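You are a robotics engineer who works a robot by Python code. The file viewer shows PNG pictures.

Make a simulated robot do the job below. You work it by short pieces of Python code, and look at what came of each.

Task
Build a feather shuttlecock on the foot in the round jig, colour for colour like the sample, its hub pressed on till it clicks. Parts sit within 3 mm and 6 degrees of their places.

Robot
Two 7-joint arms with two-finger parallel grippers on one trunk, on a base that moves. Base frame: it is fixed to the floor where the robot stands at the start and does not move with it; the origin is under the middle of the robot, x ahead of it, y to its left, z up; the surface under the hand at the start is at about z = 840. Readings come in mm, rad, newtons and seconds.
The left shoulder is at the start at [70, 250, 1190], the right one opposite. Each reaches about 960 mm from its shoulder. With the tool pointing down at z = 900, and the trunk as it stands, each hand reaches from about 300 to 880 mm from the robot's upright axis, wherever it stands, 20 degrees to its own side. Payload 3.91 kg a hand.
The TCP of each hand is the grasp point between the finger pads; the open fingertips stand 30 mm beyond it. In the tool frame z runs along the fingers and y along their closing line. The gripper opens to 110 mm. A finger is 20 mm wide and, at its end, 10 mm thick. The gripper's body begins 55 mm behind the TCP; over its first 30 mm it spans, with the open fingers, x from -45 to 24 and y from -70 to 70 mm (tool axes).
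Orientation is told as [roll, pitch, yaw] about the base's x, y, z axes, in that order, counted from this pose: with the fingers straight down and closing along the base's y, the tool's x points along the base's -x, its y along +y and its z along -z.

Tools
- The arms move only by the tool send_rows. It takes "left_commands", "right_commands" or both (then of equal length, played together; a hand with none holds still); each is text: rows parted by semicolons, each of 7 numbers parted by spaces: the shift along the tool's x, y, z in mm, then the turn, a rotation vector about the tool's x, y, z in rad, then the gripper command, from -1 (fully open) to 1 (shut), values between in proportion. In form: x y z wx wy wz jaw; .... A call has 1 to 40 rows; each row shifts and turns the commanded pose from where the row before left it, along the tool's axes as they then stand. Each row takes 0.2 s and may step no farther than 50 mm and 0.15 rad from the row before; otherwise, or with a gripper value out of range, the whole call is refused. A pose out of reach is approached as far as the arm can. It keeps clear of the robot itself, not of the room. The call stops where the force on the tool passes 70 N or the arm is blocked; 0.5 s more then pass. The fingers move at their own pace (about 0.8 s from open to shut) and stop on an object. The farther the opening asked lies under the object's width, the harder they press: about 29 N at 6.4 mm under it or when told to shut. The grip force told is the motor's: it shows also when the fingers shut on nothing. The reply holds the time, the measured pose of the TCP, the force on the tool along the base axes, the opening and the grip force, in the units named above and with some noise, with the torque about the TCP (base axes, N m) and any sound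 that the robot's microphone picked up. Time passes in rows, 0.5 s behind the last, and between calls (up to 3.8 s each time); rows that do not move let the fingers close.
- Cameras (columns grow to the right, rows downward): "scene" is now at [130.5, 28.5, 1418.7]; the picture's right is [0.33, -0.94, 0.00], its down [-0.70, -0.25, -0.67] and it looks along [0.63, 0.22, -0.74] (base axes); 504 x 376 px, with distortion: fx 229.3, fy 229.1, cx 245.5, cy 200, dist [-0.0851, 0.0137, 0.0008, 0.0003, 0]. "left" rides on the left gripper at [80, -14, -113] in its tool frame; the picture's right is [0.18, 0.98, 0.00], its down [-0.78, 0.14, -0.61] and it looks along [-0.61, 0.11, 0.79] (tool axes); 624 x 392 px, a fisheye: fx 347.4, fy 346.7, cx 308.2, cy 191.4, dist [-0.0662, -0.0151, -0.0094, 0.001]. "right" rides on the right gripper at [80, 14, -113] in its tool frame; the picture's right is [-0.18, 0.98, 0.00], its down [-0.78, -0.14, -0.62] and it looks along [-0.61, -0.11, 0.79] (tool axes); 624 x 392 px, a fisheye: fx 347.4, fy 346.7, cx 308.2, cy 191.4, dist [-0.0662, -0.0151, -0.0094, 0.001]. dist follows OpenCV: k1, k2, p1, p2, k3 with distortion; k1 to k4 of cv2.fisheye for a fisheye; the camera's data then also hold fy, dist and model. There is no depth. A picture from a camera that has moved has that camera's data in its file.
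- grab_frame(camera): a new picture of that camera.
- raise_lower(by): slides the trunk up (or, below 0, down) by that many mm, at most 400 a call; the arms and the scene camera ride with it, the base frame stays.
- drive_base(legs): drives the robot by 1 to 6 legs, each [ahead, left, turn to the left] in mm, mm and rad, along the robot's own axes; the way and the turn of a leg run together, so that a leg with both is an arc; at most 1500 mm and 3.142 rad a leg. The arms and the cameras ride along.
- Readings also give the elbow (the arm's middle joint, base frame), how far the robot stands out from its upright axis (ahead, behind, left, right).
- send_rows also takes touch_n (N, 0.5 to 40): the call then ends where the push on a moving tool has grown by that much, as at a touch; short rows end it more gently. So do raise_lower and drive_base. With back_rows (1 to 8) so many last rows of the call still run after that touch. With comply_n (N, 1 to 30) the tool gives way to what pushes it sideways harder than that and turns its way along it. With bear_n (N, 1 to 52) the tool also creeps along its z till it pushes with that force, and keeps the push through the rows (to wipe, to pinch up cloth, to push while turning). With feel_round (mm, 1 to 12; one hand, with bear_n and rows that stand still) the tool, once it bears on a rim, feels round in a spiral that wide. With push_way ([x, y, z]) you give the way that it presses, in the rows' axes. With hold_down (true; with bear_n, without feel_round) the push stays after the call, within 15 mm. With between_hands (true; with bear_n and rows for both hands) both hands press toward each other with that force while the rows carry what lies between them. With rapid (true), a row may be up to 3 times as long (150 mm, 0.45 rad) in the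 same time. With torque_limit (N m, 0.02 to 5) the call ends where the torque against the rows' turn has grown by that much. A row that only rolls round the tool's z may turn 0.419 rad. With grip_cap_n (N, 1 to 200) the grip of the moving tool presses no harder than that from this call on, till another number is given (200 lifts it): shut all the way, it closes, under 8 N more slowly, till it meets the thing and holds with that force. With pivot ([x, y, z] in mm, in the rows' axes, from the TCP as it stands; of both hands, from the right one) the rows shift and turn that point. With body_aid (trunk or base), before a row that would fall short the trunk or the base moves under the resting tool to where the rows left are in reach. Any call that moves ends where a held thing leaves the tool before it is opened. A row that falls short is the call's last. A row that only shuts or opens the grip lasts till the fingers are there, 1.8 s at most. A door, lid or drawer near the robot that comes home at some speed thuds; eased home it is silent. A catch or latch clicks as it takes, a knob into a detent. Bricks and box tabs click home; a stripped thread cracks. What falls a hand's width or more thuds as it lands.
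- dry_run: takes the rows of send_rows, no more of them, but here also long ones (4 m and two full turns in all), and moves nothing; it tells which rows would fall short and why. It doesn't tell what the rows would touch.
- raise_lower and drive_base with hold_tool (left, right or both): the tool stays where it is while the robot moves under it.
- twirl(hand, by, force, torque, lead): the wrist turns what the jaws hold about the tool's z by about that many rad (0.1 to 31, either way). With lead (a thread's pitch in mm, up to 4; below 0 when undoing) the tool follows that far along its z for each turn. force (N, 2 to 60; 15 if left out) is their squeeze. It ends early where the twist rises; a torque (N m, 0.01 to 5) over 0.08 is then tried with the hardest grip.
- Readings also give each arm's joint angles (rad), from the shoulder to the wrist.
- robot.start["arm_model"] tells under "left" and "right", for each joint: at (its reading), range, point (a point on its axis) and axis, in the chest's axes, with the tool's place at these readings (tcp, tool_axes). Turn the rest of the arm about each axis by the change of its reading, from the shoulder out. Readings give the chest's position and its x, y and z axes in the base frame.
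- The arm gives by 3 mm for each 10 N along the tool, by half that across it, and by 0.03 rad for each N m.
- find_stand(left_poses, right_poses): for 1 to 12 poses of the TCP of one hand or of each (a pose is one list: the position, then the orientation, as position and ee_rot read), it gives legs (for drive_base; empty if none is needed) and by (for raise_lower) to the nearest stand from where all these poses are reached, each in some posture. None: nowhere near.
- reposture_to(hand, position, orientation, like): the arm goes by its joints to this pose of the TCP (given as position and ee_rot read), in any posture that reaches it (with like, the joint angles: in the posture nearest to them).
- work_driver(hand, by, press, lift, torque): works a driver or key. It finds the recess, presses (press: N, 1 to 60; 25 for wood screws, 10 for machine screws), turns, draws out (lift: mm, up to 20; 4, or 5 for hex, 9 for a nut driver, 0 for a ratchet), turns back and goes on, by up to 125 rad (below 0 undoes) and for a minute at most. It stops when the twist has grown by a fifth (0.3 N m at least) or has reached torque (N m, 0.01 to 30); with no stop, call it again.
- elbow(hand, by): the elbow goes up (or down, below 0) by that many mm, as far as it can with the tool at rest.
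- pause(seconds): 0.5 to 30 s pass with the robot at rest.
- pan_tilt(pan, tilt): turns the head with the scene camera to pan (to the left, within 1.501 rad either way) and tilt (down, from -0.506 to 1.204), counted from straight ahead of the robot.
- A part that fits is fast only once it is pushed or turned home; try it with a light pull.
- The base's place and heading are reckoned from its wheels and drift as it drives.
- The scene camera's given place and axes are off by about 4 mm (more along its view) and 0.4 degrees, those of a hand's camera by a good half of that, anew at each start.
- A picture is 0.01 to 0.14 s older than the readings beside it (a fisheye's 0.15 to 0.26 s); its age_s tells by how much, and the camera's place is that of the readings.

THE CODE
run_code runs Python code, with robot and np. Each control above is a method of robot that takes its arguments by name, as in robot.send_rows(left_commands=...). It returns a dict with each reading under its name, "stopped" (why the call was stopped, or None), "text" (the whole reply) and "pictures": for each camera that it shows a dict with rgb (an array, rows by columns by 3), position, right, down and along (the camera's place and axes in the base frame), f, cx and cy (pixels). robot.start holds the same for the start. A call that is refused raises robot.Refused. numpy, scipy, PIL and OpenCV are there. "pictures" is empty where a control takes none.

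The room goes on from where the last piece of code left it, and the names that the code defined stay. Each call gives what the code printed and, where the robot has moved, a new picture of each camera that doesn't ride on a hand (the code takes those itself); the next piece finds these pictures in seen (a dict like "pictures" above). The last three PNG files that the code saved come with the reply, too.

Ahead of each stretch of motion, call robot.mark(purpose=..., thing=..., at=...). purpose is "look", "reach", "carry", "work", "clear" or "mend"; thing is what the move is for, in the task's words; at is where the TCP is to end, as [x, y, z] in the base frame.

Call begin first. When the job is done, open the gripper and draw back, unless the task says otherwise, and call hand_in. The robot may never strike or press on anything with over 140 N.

Request:
begin()

```text
The code runs in /workdir/runs/start0.
clock: 0.0
left_position: [513.2, 487.9, 1185.8]
left_ee_rot: [0.001, 0.0, 0.0]
left_wrist_force: [-0.9, -0.6, 0.5]
left_moment: [0.02, -0.02, -0.02]
left_grip_width: 110.1
left_grip_force: 0.1
left_joint angles: [1.723, 1.267, -1.258, 1.723, 1.693, -2.012, 0.49]
left_elbow: [205.4, 625.0, 1218.7]
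right_position: [494.4, -77.2, 1165.9]
right_ee_rot: [-0.001, 0.001, 0.001]
right_wrist_force: [0.3, 0.1, -0.1]
right_moment: [-0.02, -0.02, -0.02]
right_grip_width: 110.1
right_grip_force: 0.0
right_joint angles: [1.724, 0.506, -1.295, 1.89, -1.328, 1.855, -1.703]
right_elbow: [421.5, -424.7, 1249.3]
trunk travel left (down, up): [-625.0, 315.0]
robot x, y, heading: [2.2, -0.6, -0.0]
stands out: [569.0, 290.0, 701.0, 500.0]
chest position: [4.6, 1.0, 1188.8]
chest axes: [[1.0, 0.0, -0.0036], [0.0, 1.0, -0.0013], [0.0036, 0.0013, 1.0]]
head pan, tilt: [0.34, 0.829]
at 0 s; pictures: scene
```

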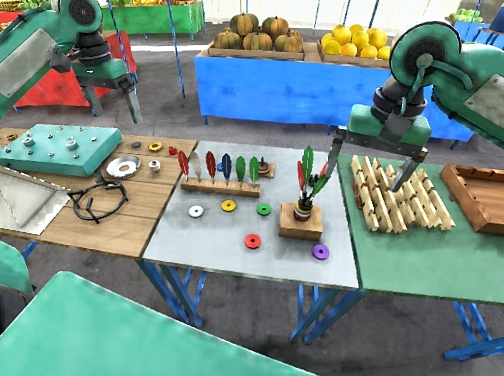

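```python
import cv2, json
from PIL import Image
print(robot.start.keys())
print({k:v for k,v in robot.start.items() if k not in('pictures','text')})
def save(p,name,scale=1,crop=None):
    im=p['rgb'] if isinstance(p,dict) else p
    if crop: im=im[crop[1]:crop[3],crop[0]:crop[2]]
    im=cv2.resize(np.ascontiguousarray(im),None,fx=scale,fy=scale,interpolation=cv2.INTER_CUBIC)
    Image.fromarray(im).save(name)
s=robot.grab_frame(camera='scene')
print(s.keys()); 
S0=s['pictures']['scene']
print({k:v for k,v in S0.items() if k!='rgb'})
L0=robot.grab_frame(camera='left')['pictures']['left']
R0=robot.grab_frame(camera='right')['pictures']['right']
save(S0,'s.png',5,(140,120,370,290))
save(L0,'l.png',2);save(R0,'r.png',2)
```

```text
dict_keys(['stopped', 'text', 'clock', 'left_position', 'left_ee_rot', 'left_wrist_force', 'left_moment', 'left_grip_width', 'left_grip_force', 'left_joint angles', 'left_elbow', 'right_position', 'right_ee_rot', 'right_wrist_force', 'right_moment', 'right_grip_width', 'right_grip_force', 'right_joint angles', 'right_elbow', 'trunk travel left (down, up)', 'robot x, y, heading', 'stands out', 'chest position', 'chest axes', 'head pan, tilt', 'pictures', 'arm_model'])
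{'stopped': None, 'clock': 0.0, 'left_position': [513.2, 487.9, 1185.8], 'left_ee_rot': [0.001, 0.0, 0.0], 'left_wrist_force': [-0.9, -0.6, 0.5], 'left_moment': [0.02, -0.02, -0.02], 'left_grip_width': 110.1, 'left_grip_force': 0.1, 'left_joint angles': [1.723, 1.267, -1.258, 1.723, 1.693, -2.012, 0.49], 'left_elbow': [205.4, 625.0, 1218.7], 'right_position': [494.4, -77.2, 1165.9], 'right_ee_rot': [-0.001, 0.001, 0.001], 'right_wrist_force': [0.3, 0.1, -0.1], 'right_moment': [-0.02, -0.02, -0.02], 'right_grip_width': 110.1, 'right_grip_force': 0.0, 'right_joint angles': [1.724, 0.506, -1.295, 1.89, -1.328, 1.855, -1.703], 'right_elbow': [421.5, -424.7, 1249.3], 'trunk travel left (down, up)': [-625.0, 315.0], 'robot x, y, heading': [2.2, -0.6, -0.0], 'stands out': [569.0, 290.0, 701.0, 500.0], 'chest position': [4.6, 1.0, 1188.8], 'chest axes': [[1.0, 0.0, -0.0036], [0.0, 1.0, -0.0013], [0.0036, 0.0013, 1.0]], 'head pan, tilt': [0.34, 0.829], 'arm_model': {'left': {'at': [1.72281, 1.26711, -1.25856, 1.72229, 1.69227, -2.01184, 0.49009], 'range': [[-1.15192, 2.96706], [-0.40143, 2.56563], [-2.56563, 2.56563], [0.03491, 2.51327], [-2.86234, 2.86234], [-2.00713, 2.00713], [-3.00197, 3.00197]], 'point': [[65.7, 172.9, 0.8], [65.7, 248.5, 0.9], [101.2, 363.0, 6.6], [200.9, 624.4, 28.8], [303.4, 592.0, 82.2], [503.5, 484.9, 190.7], [503.9, 485.0, 135.8]], 'axis': [[0.0, -1.0, -0.0013], [-0.1549, -0.0013, 0.9879], [-0.2954, -0.9542, -0.0476], [0.437, -0.0907, -0.8949], [-0.7952, 0.4259, -0.4316], [-0.4701, -0.8826, -0.0048], [-0.0068, -0.0018, 1.0]], 'slides': [False, False, False, False, False, False, False], 'tcp': [504.8, 485.2, 0.8], 'tool_axes': [[-1.0, -0.0007, -0.0068], [-0.0007, 1.0, 0.0018], [0.0068, 0.0018, -1.0]]}, 'right': {'at': [1.72386, 0.50649, -1.29538, 1.89054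, -1.32767, 1.85476, -1.70414], 'range': [[-1.15192, 2.96706], [-0.40143, 2.56563], [-2.56563, 2.56563], [0.03491, 2.51327], [-2.86234, 2.86234], [-2.00713, 2.00713], [-3.00197, 3.00197]], 'point': [[65.7, -175.9, 0.3], [65.7, -251.5, 0.2], [169.4, -309.8, 16.6], [419.6, -428.8, 61.5], [453.5, -320.1, 99.6], [485.2, -80.9, 170.7], [485.5, -80.8, 115.7]], 'axis': [[0.0, -1.0, -0.0013], [0.1561, 0.0013, -0.9877], [0.8637, -0.4853, 0.1359], [-0.2805, -0.239, 0.9296], [0.1259, 0.951, 0.2825], [-0.9911, 0.1329, -0.0059], [0.0062, 0.0016, -1.0]], 'slides': [False, False, False, False, False, False, False], 'tcp': [486.4, -80.6, -19.3], 'tool_axes': [[-1.0, 0.0, -0.0062], [0.0, 1.0, 0.0016], [0.0062, 0.0016, -1.0]]}}}
dict_keys(['stopped', 'text', 'taken', 'pictures'])
{'position': array([ 130.5,   28.5, 1418.7]), 'right': array([ 0.3331, -0.9429,  0.    ]), 'down': array([-0.6981, -0.2466, -0.6722]), 'along': array([ 0.6338,  0.2239, -0.7403]), 'f': 229.3, 'cx': 245.5, 'cy': 200.0, 'fy': 229.1, 'dist': array([-0.0851,  0.0137,  0.0008,  0.0003,  0.    ]), 'model': 'radial', 'age_s': 0.03}
at 0 s; pictures: s.png, l.png, r.png
```

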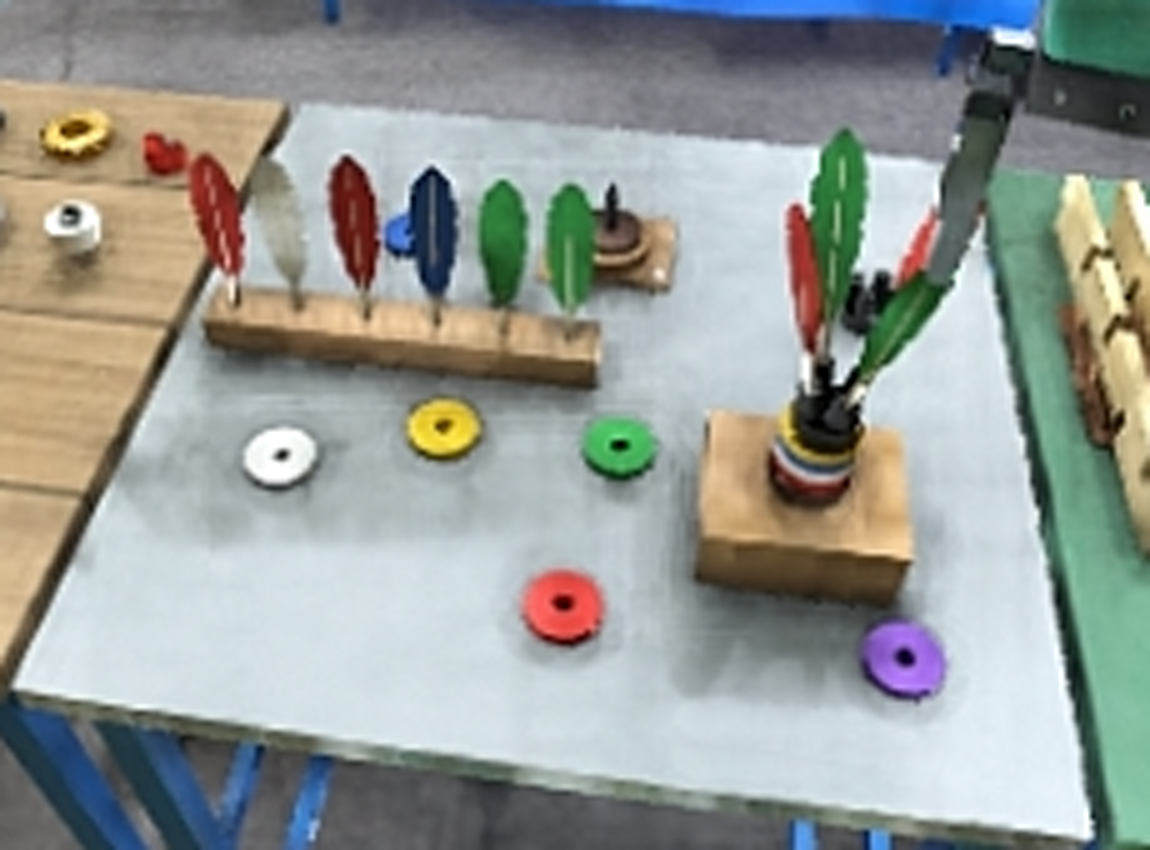

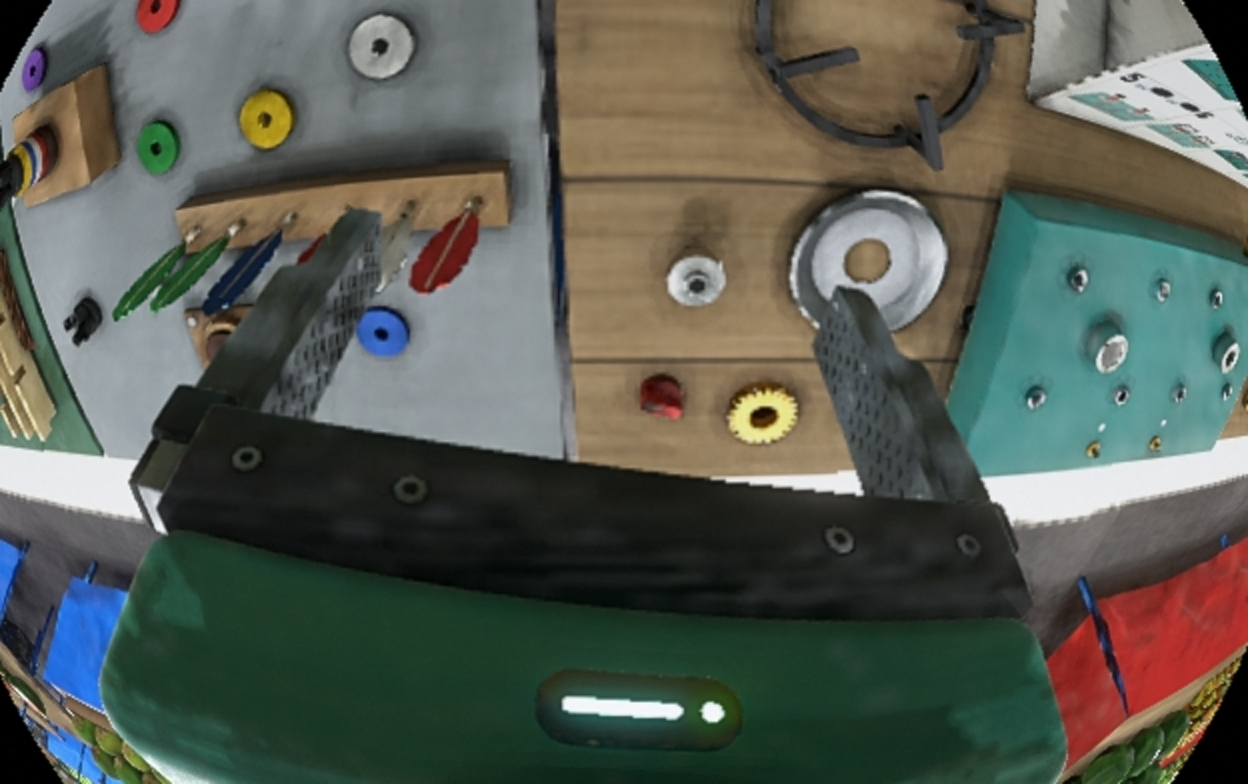

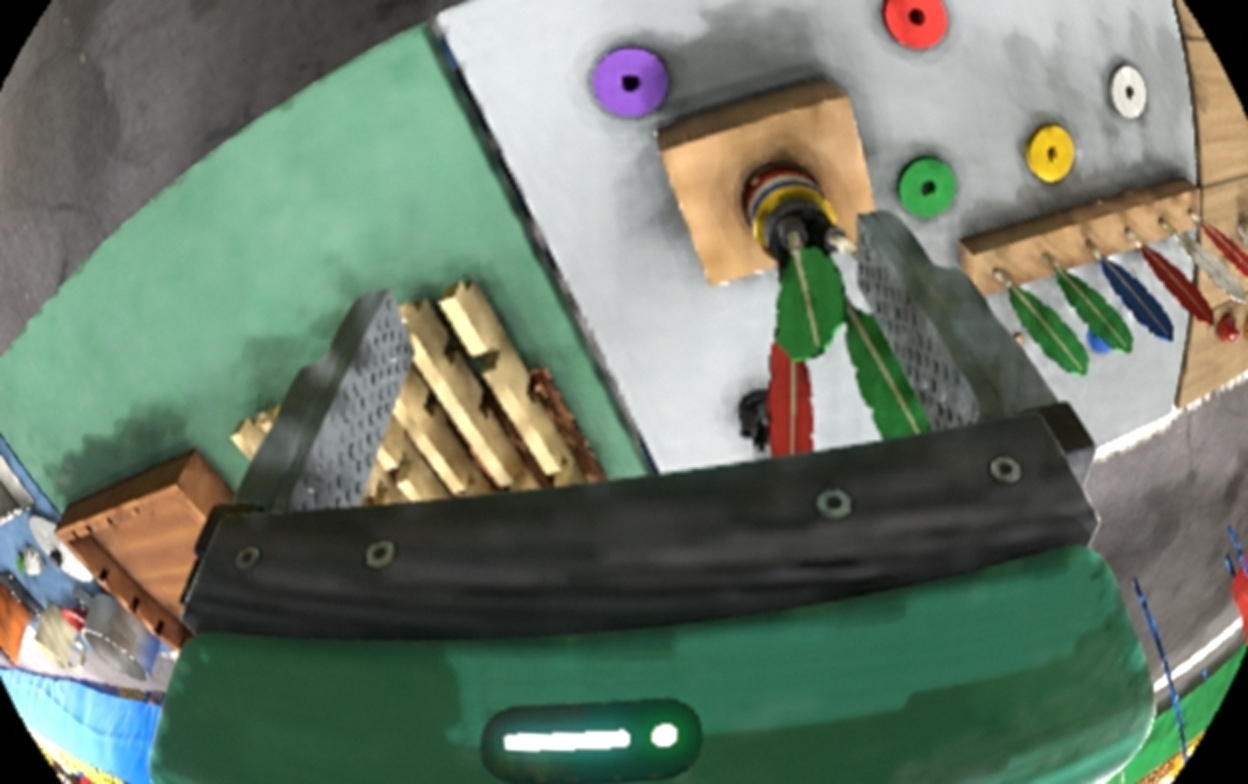

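```python
def grab(cam,n=1):
    ps=[robot.grab_frame(camera=cam)['pictures'][cam] for _ in range(n)]
    p=dict(ps[-1]); p['rgb']=np.mean([q['rgb'].astype(np.float32) for q in ps],0).round().astype(np.uint8)
    for k in('position','right','down','along'): p[k]=np.mean([q[k] for q in ps],0)
    return p
def Rc(p): 
    R=np.array([p['right'],p['down'],p['along']],float)
    u,_,v=np.linalg.svd(R); return u@v
def Kmat(p): return np.array([[p['f'],0,p['cx']],[0,p.get('fy',p['f']),p['cy']],[0,0,1.]])
def ray(p,u,v):
    pt=np.array([[[u,v]]],float)
    if p['model']=='radial':
        x=cv2.undistortPointsIter(pt,Kmat(p),np.array(p['dist'],float),None,None,(3,100,1e-9))[0,0]
    else:
        x=cv2.fisheye.undistortPoints(pt,Kmat(p),np.array(p['dist'],float))[0,0]
    d=Rc(p).T@np.array([x[0],x[1],1.]); return d/np.linalg.norm(d)
def proj(p,X):
    X=np.atleast_2d(np.array(X,float)); c=(X-p['position'])@Rc(p).T
    if p['model']=='radial':
        return cv2.projectPoints(c,np.zeros(3),np.zeros(3),Kmat(p),np.array(p['dist'],float))[0][:,0]
    r=np.hypot(c[:,0],c[:,1]); th=np.arctan2(r,c[:,2]); k=p['dist']
    td=th*(1+k[0]*th**2+k[1]*th**4+k[2]*th**6+k[3]*th**8)
    r=np.maximum(r,1e-9)
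    return np.stack([p['f']*td*c[:,0]/r+p['cx'],p['fy']*td*c[:,1]/r+p['cy']],1)
def onz(p,u,v,z):
    d=ray(p,u,v); return p['position']+d*(z-p['position'][2])/d[2]
def tri(obs):
    A=np.zeros((3,3));b=np.zeros(3);ds=[]
    for p,u,v in obs:
        d=ray(p,u,v);M=np.eye(3)-np.outer(d,d);A+=M;b+=M@p['position'];ds.append((M,p['position']))
    X=np.linalg.solve(A,b); return X,[round(float(np.linalg.norm(M@(X-o))),1) for M,o in ds]
np.set_printoptions(precision=2,suppress=True)
S0=grab('scene',8);L0=grab('left',8);R0=grab('right',8)
print({k:v for k,v in L0.items() if k!='rgb'})
print({k:v for k,v in R0.items() if k!='rgb'})
save(S0,'s.png',10,(245,135,345,245))
save(L0,'l.png',4,(0,0,280,200));save(R0,'r.png',4,(290,0,624,240))
```

```text
{'position': array([ 433. ,  473.3, 1298.6]), 'right': array([-0.18,  0.98,  0.  ]), 'down': array([0.78, 0.14, 0.61]), 'along': array([ 0.6 ,  0.11, -0.79]), 'f': 347.4, 'cx': 308.2, 'cy': 191.4, 'fy': 346.7, 'dist': array([-0.07, -0.02, -0.01,  0.  ]), 'model': 'fisheye', 'age_s': 0.247}
{'position': array([ 415. ,  -63.2, 1279.9]), 'right': array([ 0.18,  0.98, -0.  ]), 'down': array([ 0.78, -0.14,  0.61]), 'along': array([ 0.6 , -0.11, -0.79]), 'f': 347.4, 'cx': 308.2, 'cy': 191.4, 'fy': 346.7, 'dist': array([-0.07, -0.02, -0.01,  0.  ]), 'model': 'fisheye', 'age_s': 0.231}
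at 0 s; pictures: s.png, l.png, r.png
```

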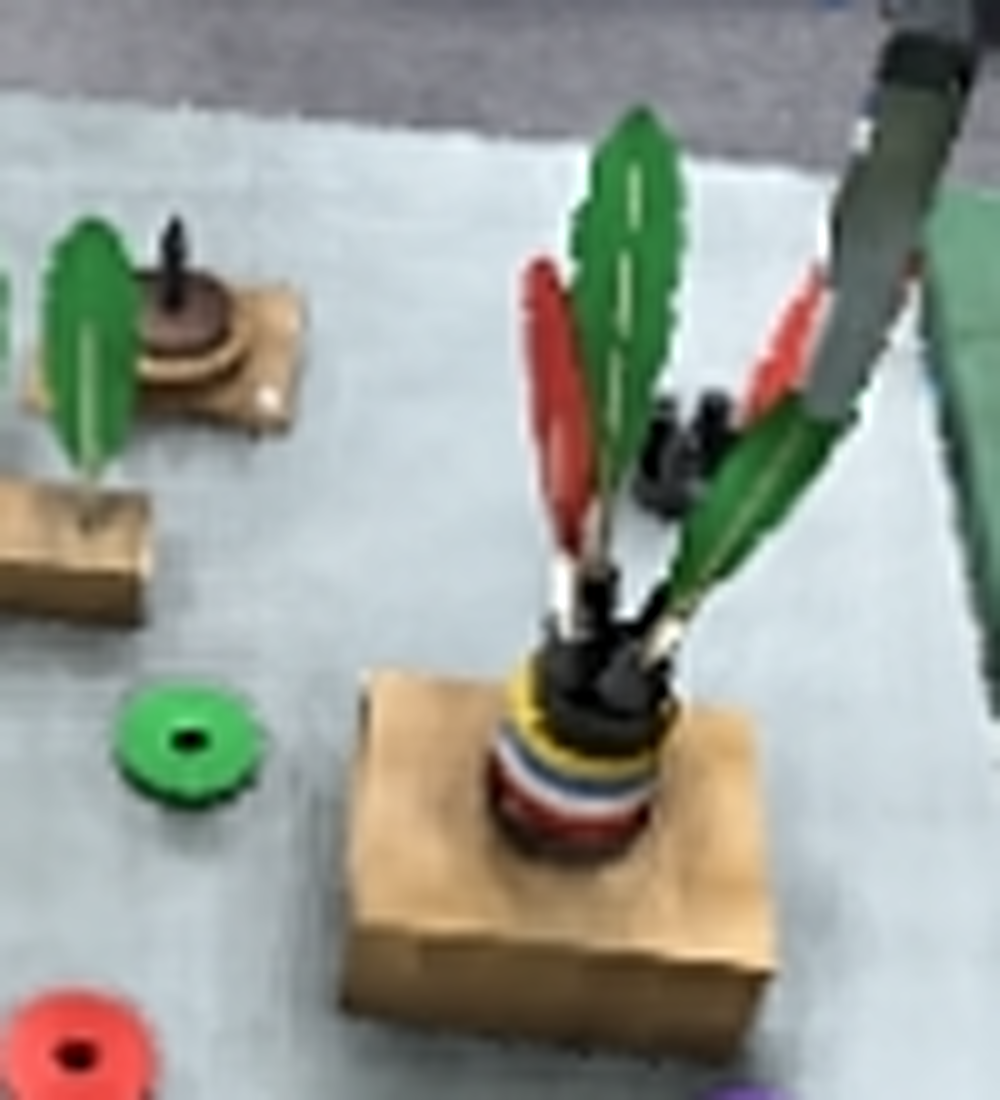

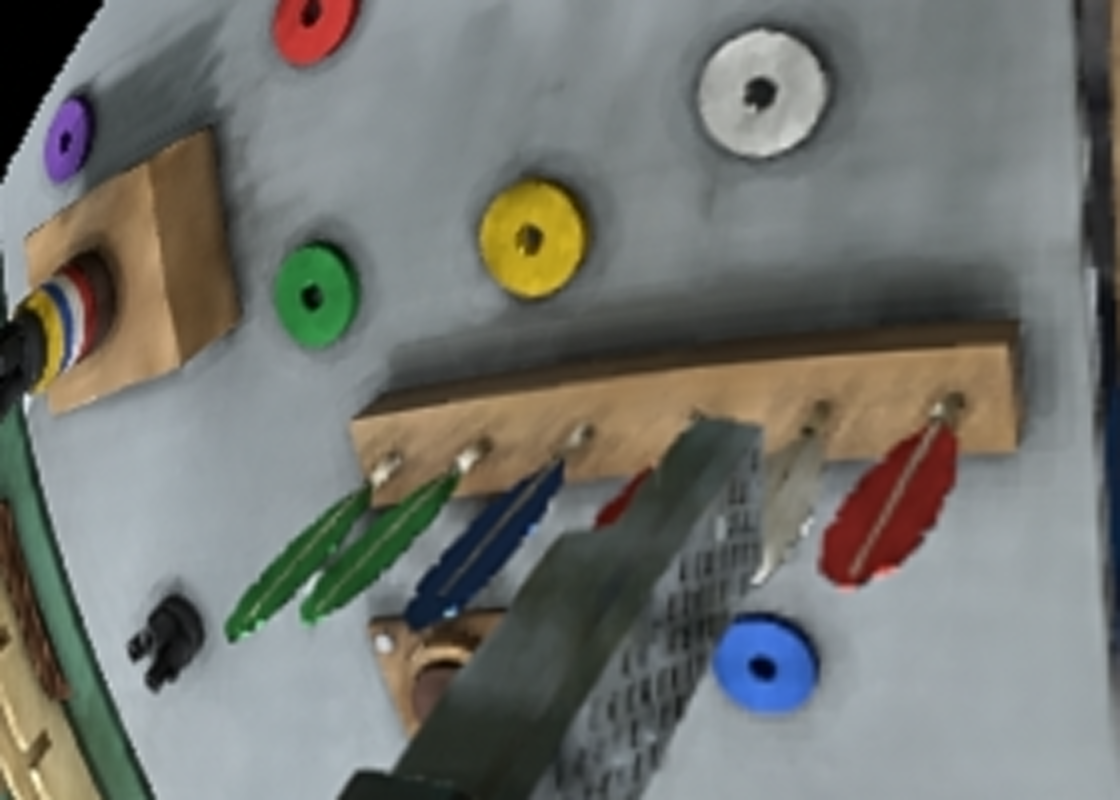

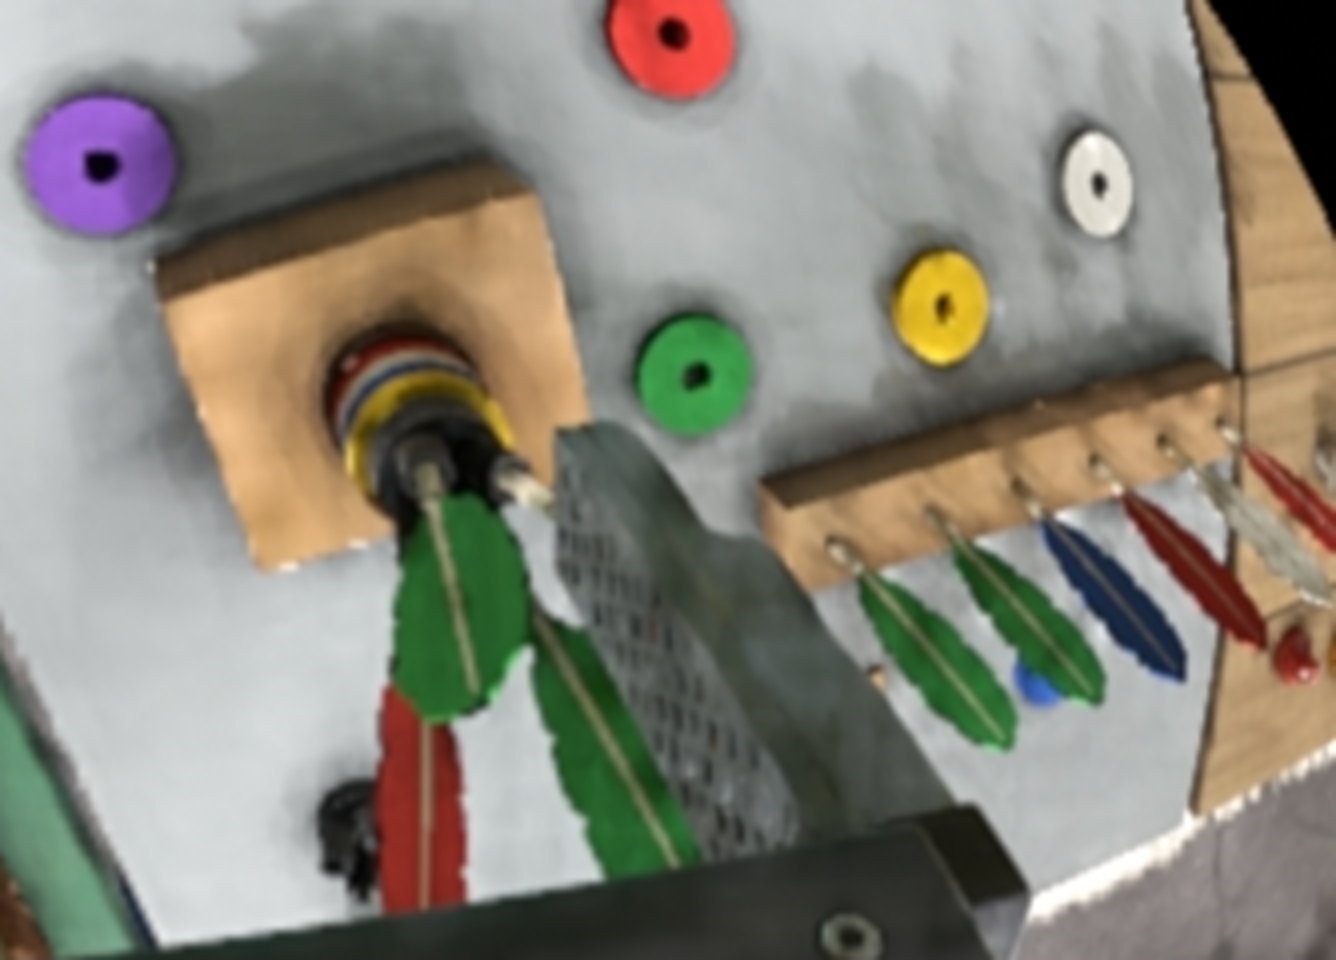

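```python
def uv(U,V,sc,off=(0,0)): return ((U+.5)/sc-.5+off[0],(V+.5)/sc-.5+off[1])
s5=lambda U,V:(S0,*uv(U,V,5,(140,120)))
s10=lambda U,V:(S0,*uv(U,V,10,(245,135)))
l4=lambda U,V:(L0,*uv(U,V,4))
r4=lambda U,V:(R0,*uv(U,V,4,(290,0)))
for n,o in dict(white=[s5(282,455),l4(760,92),r4(1099,183)],yellow=[s5(443,426),l4(529,238),r4(943,307)],green=[s5(619,445),l4(312,296),r4(697,375)],red=[s5(563,603),l4(311,12),r4(674,34)],purple=[s5(904,657),l4(66,143),r4(101,165)],
  f6=[s5(570,335),l4(392,464),r4(836,547)],f5=[s5(503,328),l4(480,448),r4(933,516)],f4=[s5(436,322),l4(583,433),r4(1020,487)],f2=[s5(298,305),l4(822,408),r4(1163,441)],f1=[s5(235,300),l4(953,403),r4(1224,425)],
  t6=[s5(572,183),l4(230,640),r4(1008,750)],t5=[s5(503,179),l4(306,622),r4(1100,703)],t4=[s5(431,166),l4(410,628),r4(1183,680)],t1=[s5(203,153),l4(835,585)],t3=[s5(345,155),r4(1263,648)],
  hub=[s10(670,480),l4(178,625),r4(350,820)],
  blk1=[s10(352,922),l4(150,165),r4(537,195)],blk2=[s10(775,968),l4(25,237),r4(162,303)],blk3=[s10(375,672),l4(178,368)],blk4=[s10(752,712),l4(52,412),r4(262,570)],
  bolt=[s10(268,398),l4(384,641),r4(878,675)],
  ).items():
    print(n,*tri(o))
print('blue',onz(*l4(763,667),846))
print('post',onz(*s10(175,305),860),onz(*s10(175,215),900))
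save(S0,'s.png',12,(170,140,290,210))
save(L0,'l.png',12,(0,50,70,120))
save(L0,'l2.png',12,(20,130,130,190))
```

```text
white [523.   332.   851.13] [4.5, 2.2, 3.0]
yellow [581.58 242.29 850.42] [5.8, 2.5, 4.4]
green [605.91 129.03 849.59] [5.7, 2.3, 4.5]
red [478.75 125.4  849.82] [5.4, 2.5, 3.8]
purple [510.34 -69.03 846.62] [5.9, 2.1, 4.3]
f6 [669.83 183.65 872.9 ] [6.2, 2.3, 4.9]
f5 [659.44 229.2  874.18] [5.5, 2.2, 4.6]
f4 [649.79 275.61 873.82] [4.8, 2.0, 4.1]
f2 [630.72 369.87 875.17] [6.1, 2.6, 4.8]
f1 [621.48 415.64 876.51] [5.5, 2.5, 4.0]
t6 [ 667.77  186.8  1001.95] [4.9, 1.8, 4.6]
t5 [ 655.72  226.71 1002.67] [4.4, 1.8, 4.1]
t4 [ 651.71  271.33 1003.9 ] [4.7, 2.0, 4.2]
t1 [ 611.35  407.85 1010.52] [3.2, 3.2]
t3 [658.81 339.24 990.41] [0.9, 0.9]
hub [788.96  -7.66 845.07] [11.0, 2.9, 10.3]
blk1 [524.79  58.53 888.77] [6.3, 3.2, 3.7]
blk2 [545.83 -57.93 889.94] [5.3, 1.7, 4.4]
blk3 [614.66  77.89 894.24] [3.5, 3.5]
blk4 [640.86 -39.57 889.67] [5.5, 1.8, 5.0]
bolt [725.77 172.48 897.44] [29.6, 14.4, 23.0]
blue [762.76 337.62 846.  ]
post [800.67 198.   860.  ] [803.34 200.96 900.  ]
at 0 s; pictures: s.png, l.png, l2.png
```

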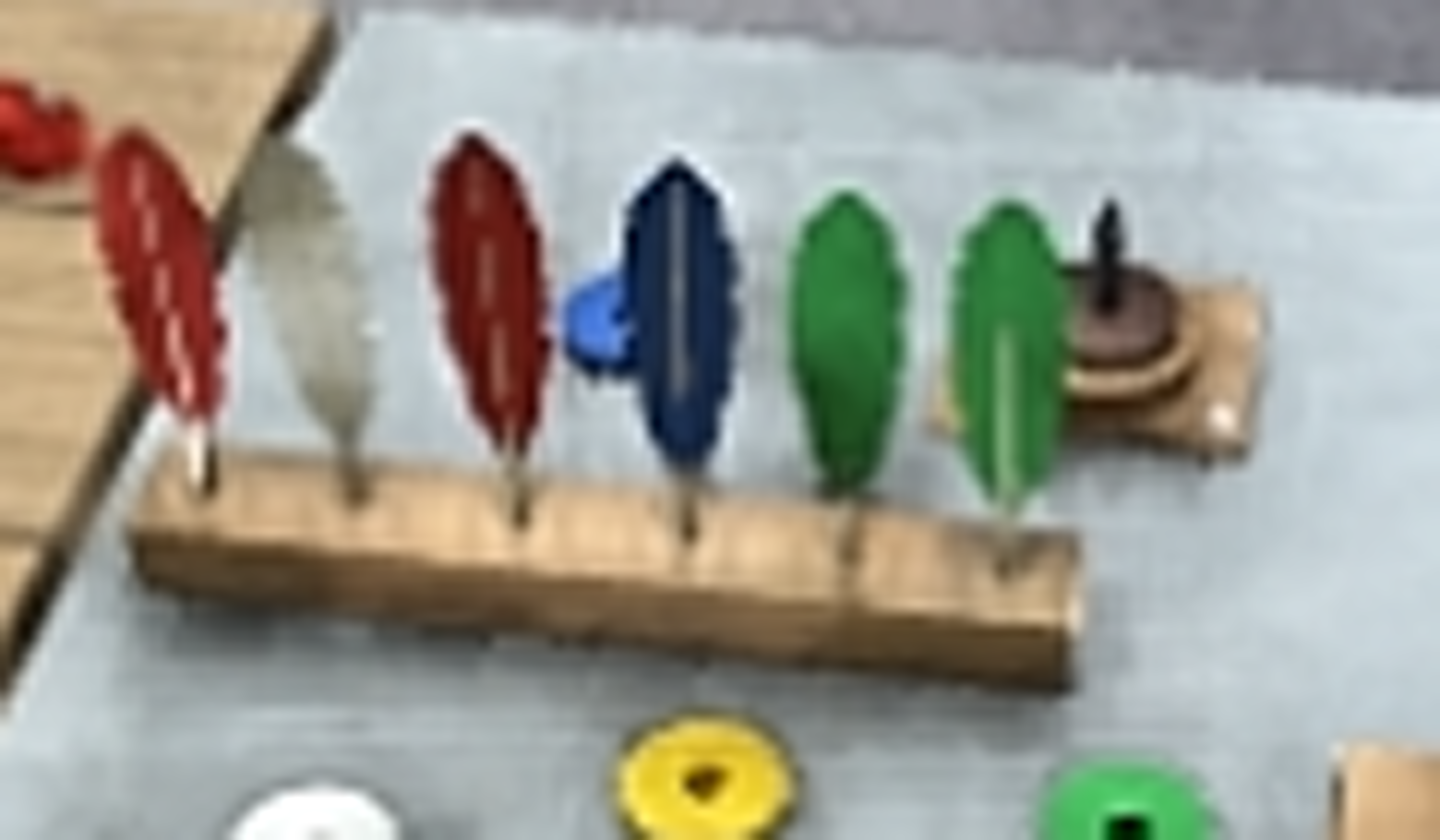

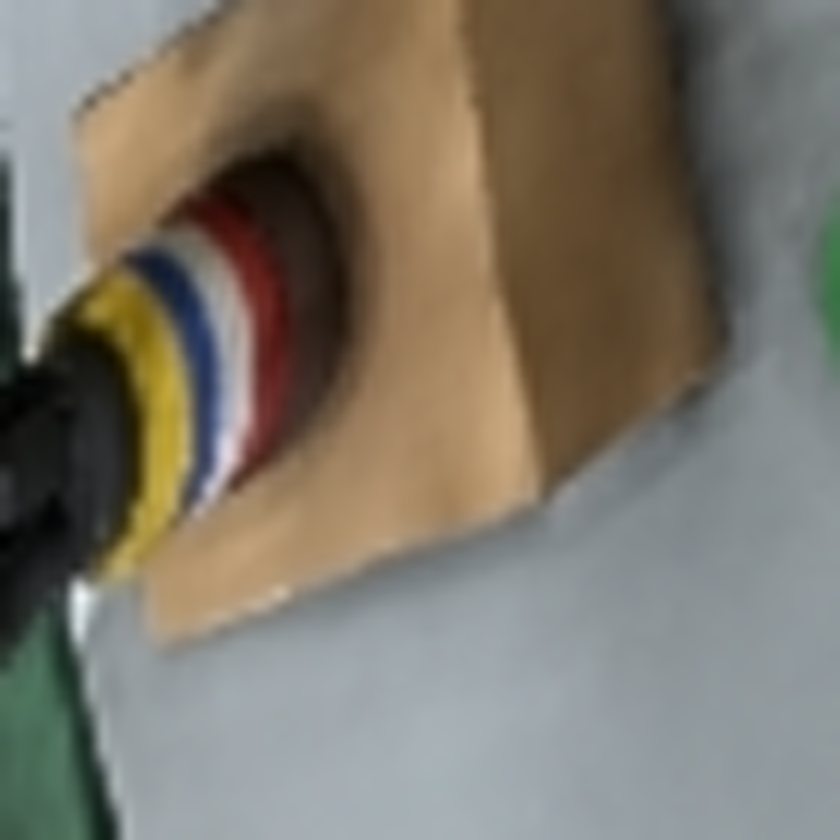

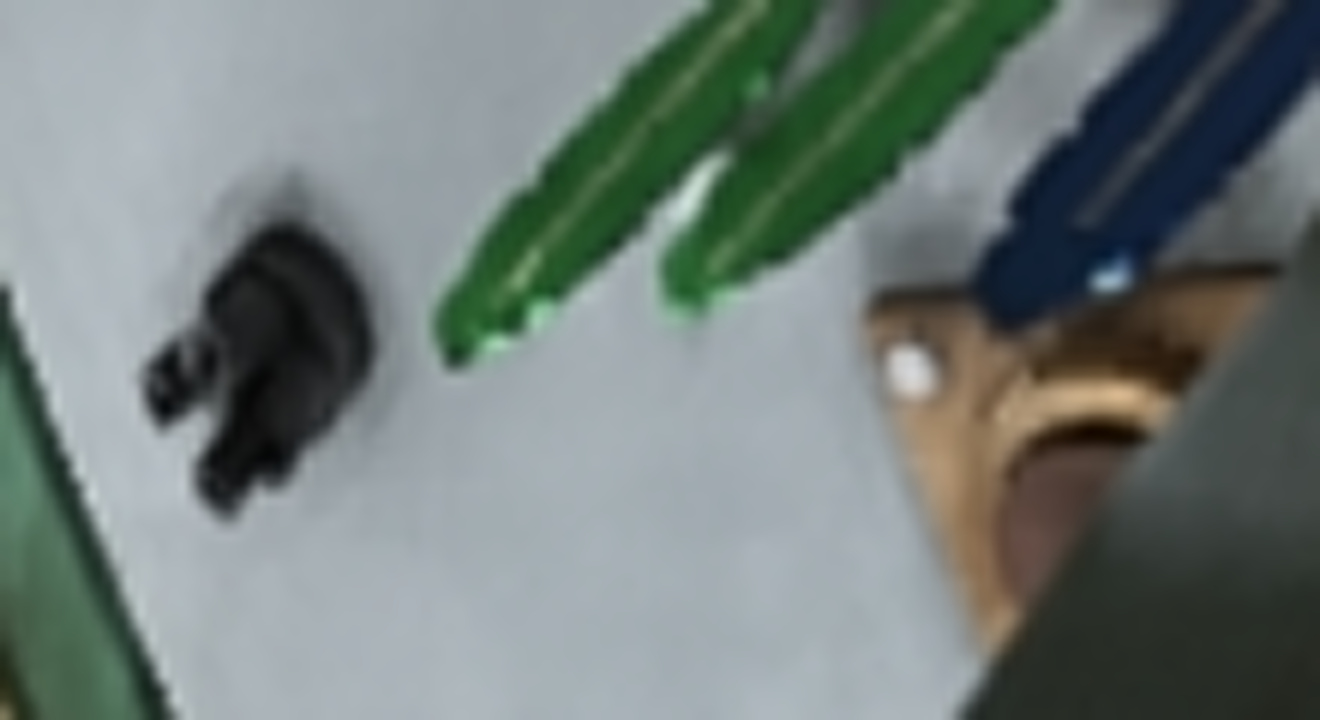

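```python
save(S0,'s.png',3)
for u,v in[(143,257),(358,287),(200,141),(335,153),(500,300),(0,228)]: print(onz(S0,u,v,840))
for u,v in[(200,328),(185,322),(293,342),(303,343),(445,358)]: print('foot',onz(S0,u,v,0))
print(robot.find_stand(left_poses=[[790,-8,875,0,0,0]]))
print(robot.find_stand(left_poses=[[790,-8,875,0,0,0],[790,200,890,0,0,0],[830,200,1000,0,0.27,0],[479,125,872,0,0,0],[790,-8,1060,0,0,0]]))
print(robot.find_stand(left_poses=[[790,-8,875,0,0,0],[790,200,890,0,0,0],[830,200,1000,0,0.27,0],[479,125,872,0,0,0]],right_poses=[[790,200,900,0,0,0]]))
for p,U,V in [(s10,640,105),(s10,540,257),(s10,850,410),(s10,598,570),(s10,650,660),(s10,570,630)]: print(ray(*p(U,V)))
print(tri([s10(650,660),r4(422,462)]),tri([s10(570,630),r4(505,470)]),tri([s10(850,405),r4(445,722)]))
```

```text
[323.61 404.67 840.  ]
[ 435.5  -173.48  840.  ]
[896.61 516.61 840.  ]
[1009.89  -66.8   840.  ]
[ 513.96 -549.75  840.  ]
[233.02 938.2  840.  ]
foot [337.28 374.55   0.  ]
foot [335.88 470.     0.  ]
foot [ 441.87 -136.93    0.  ]
foot [ 454.24 -190.16    0.  ]
foot [ 609.67 -957.32    0.  ]
{'stopped': None, 'text': 'legs: [[75.0, -75.0, 0.0], [0.0, 0.0, -0.262]]\nby: 0.0', 'legs': [[75.0, -75.0, 0.0], [0.0, 0.0, -0.262]], 'by': 0.0, 'pictures': {}}
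{'stopped': None, 'text': 'legs: [[150.0, 75.0, 0.0], [0.0, 0.0, -0.262]]\nby: 0.0', 'legs': [[150.0, 75.0, 0.0], [0.0, 0.0, -0.262]], 'by': 0.0, 'pictures': {}}
{'stopped': None, 'text': 'legs: [[150.0, 75.0, 0.0]]\nby: -100.0', 'legs': [[150.0, 75.0, 0.0]], 'by': -100.0, 'pictures': {}}
[ 0.84  0.02 -0.54]
[ 0.8   0.05 -0.6 ]
[ 0.78 -0.09 -0.62]
[ 0.72 -0.01 -0.69]
[ 0.7  -0.04 -0.71]
[ 0.7  -0.   -0.71]
(array([579.8 ,   0.92, 957.73]), [2.1, 2.1]) (array([586.15,  24.04, 955.31]), [1.7, 1.7]) (array([ 579.25,  -21.99, 1063.78]), [3.5, 3.5])
at 0 s; pictures: scene, s.png
```

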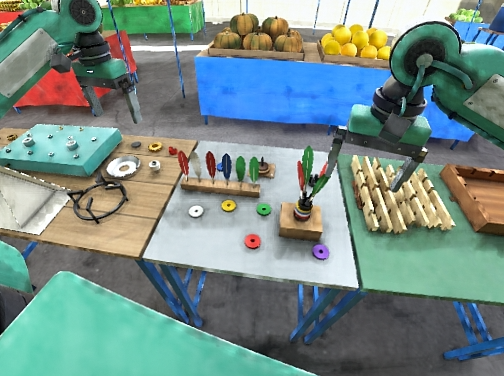

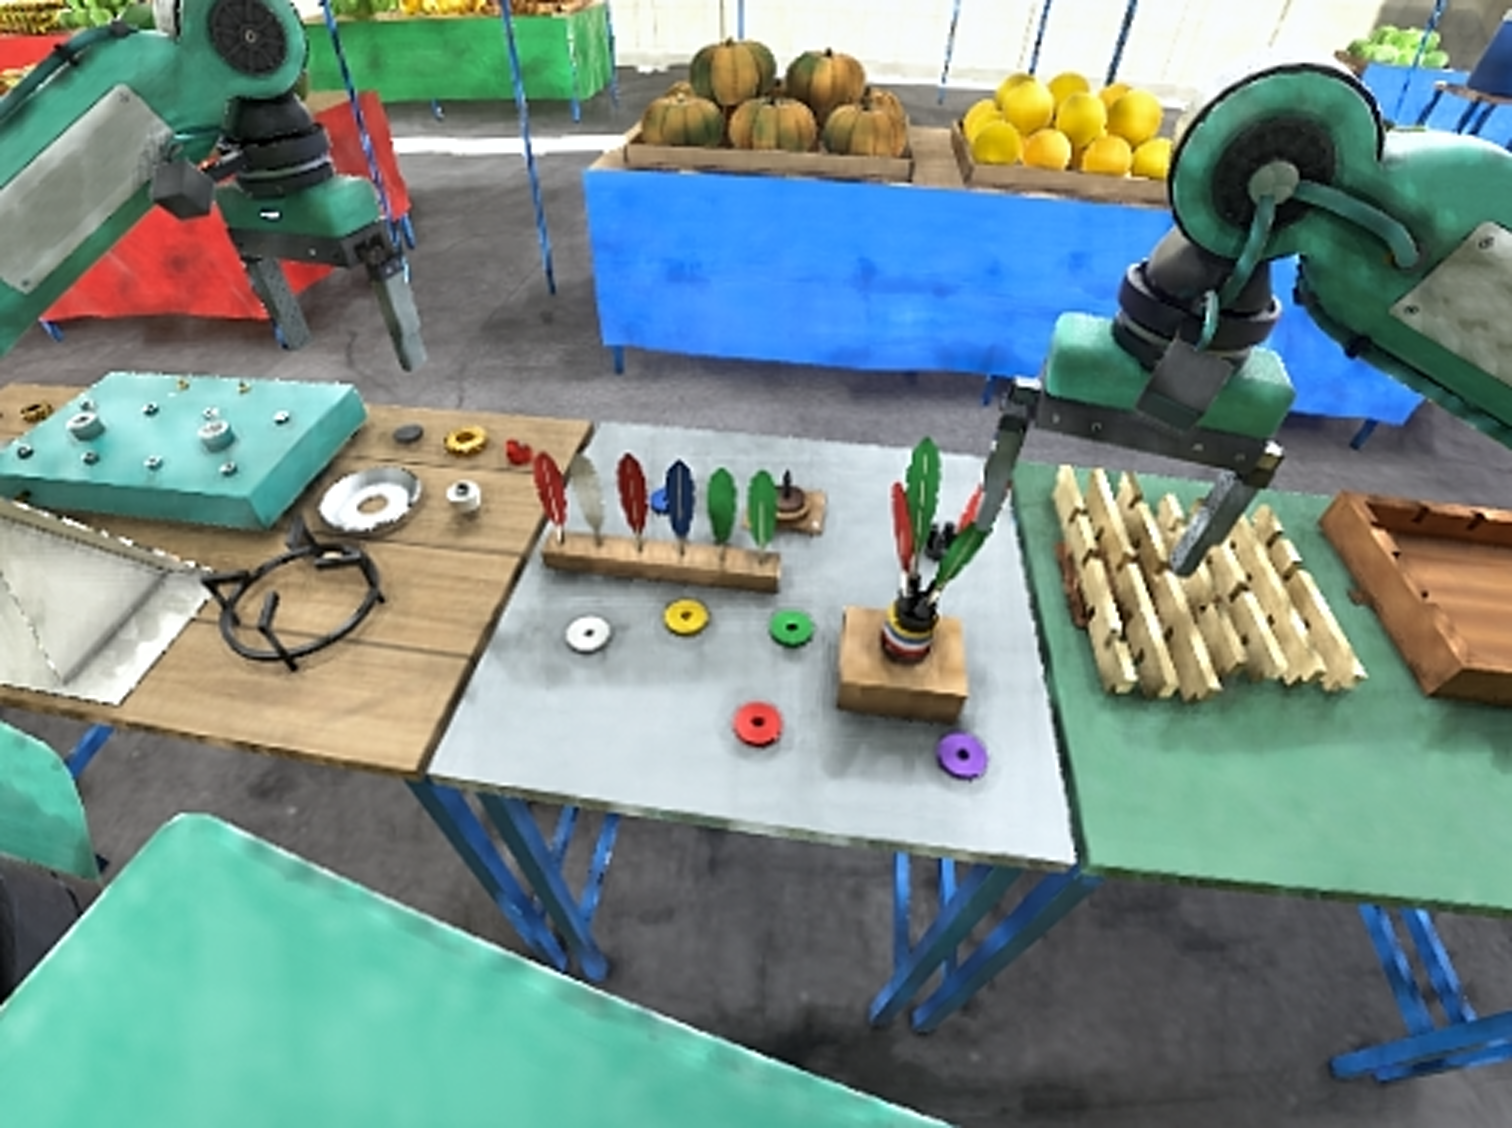

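```python
robot.mark(purpose='reach',thing='red washer',at=[479,125,872])
r=robot.drive_base(legs=[[70,0,-0.2]])
print(r['text'])
S1=grab('scene',6);L1=grab('left',6);R1=grab('right',6)
save(S1,'s.png',3);save(L1,'l.png',2.5);save(R1,'r.png',2.5)
```

```text
clock: 1.8
left_position: [668.9, 369.0, 1184.9]
left_ee_rot: [-0.001, 0.0, -0.201]
left_wrist_force: [-0.1, 0.3, 0.1]
left_moment: [-0.02, -0.01, -0.01]
left_grip_width: 110.1
left_grip_force: 0.0
left_joint angles: [1.723, 1.269, -1.258, 1.723, 1.693, -2.012, 0.49]
left_elbow: [395.3, 565.0, 1217.4]
right_position: [537.9, -182.0, 1167.0]
right_ee_rot: [-0.001, 0.002, -0.201]
right_wrist_force: [-0.1, 0.3, 0.0]
right_moment: [0.04, -0.03, -0.01]
right_grip_width: 110.1
right_grip_force: 0.1
right_joint angles: [1.724, 0.506, -1.295, 1.89, -1.326, 1.855, -1.703]
right_elbow: [396.5, -508.8, 1250.1]
trunk travel left (down, up): [-625.0, 315.0]
robot x, y, heading: [67.1, -4.5, -0.199]
stands out: [568.0, 290.0, 701.0, 500.0]
chest position: [71.7, -6.1, 1190.7]
chest axes: [[0.9798, -0.1999, -0.003], [0.1999, 0.9798, -0.0014], [0.0032, 0.0008, 1.0]]
head pan, tilt: [0.34, 0.829]
at 2 s; pictures: scene, s.png, l.png, r.png
```

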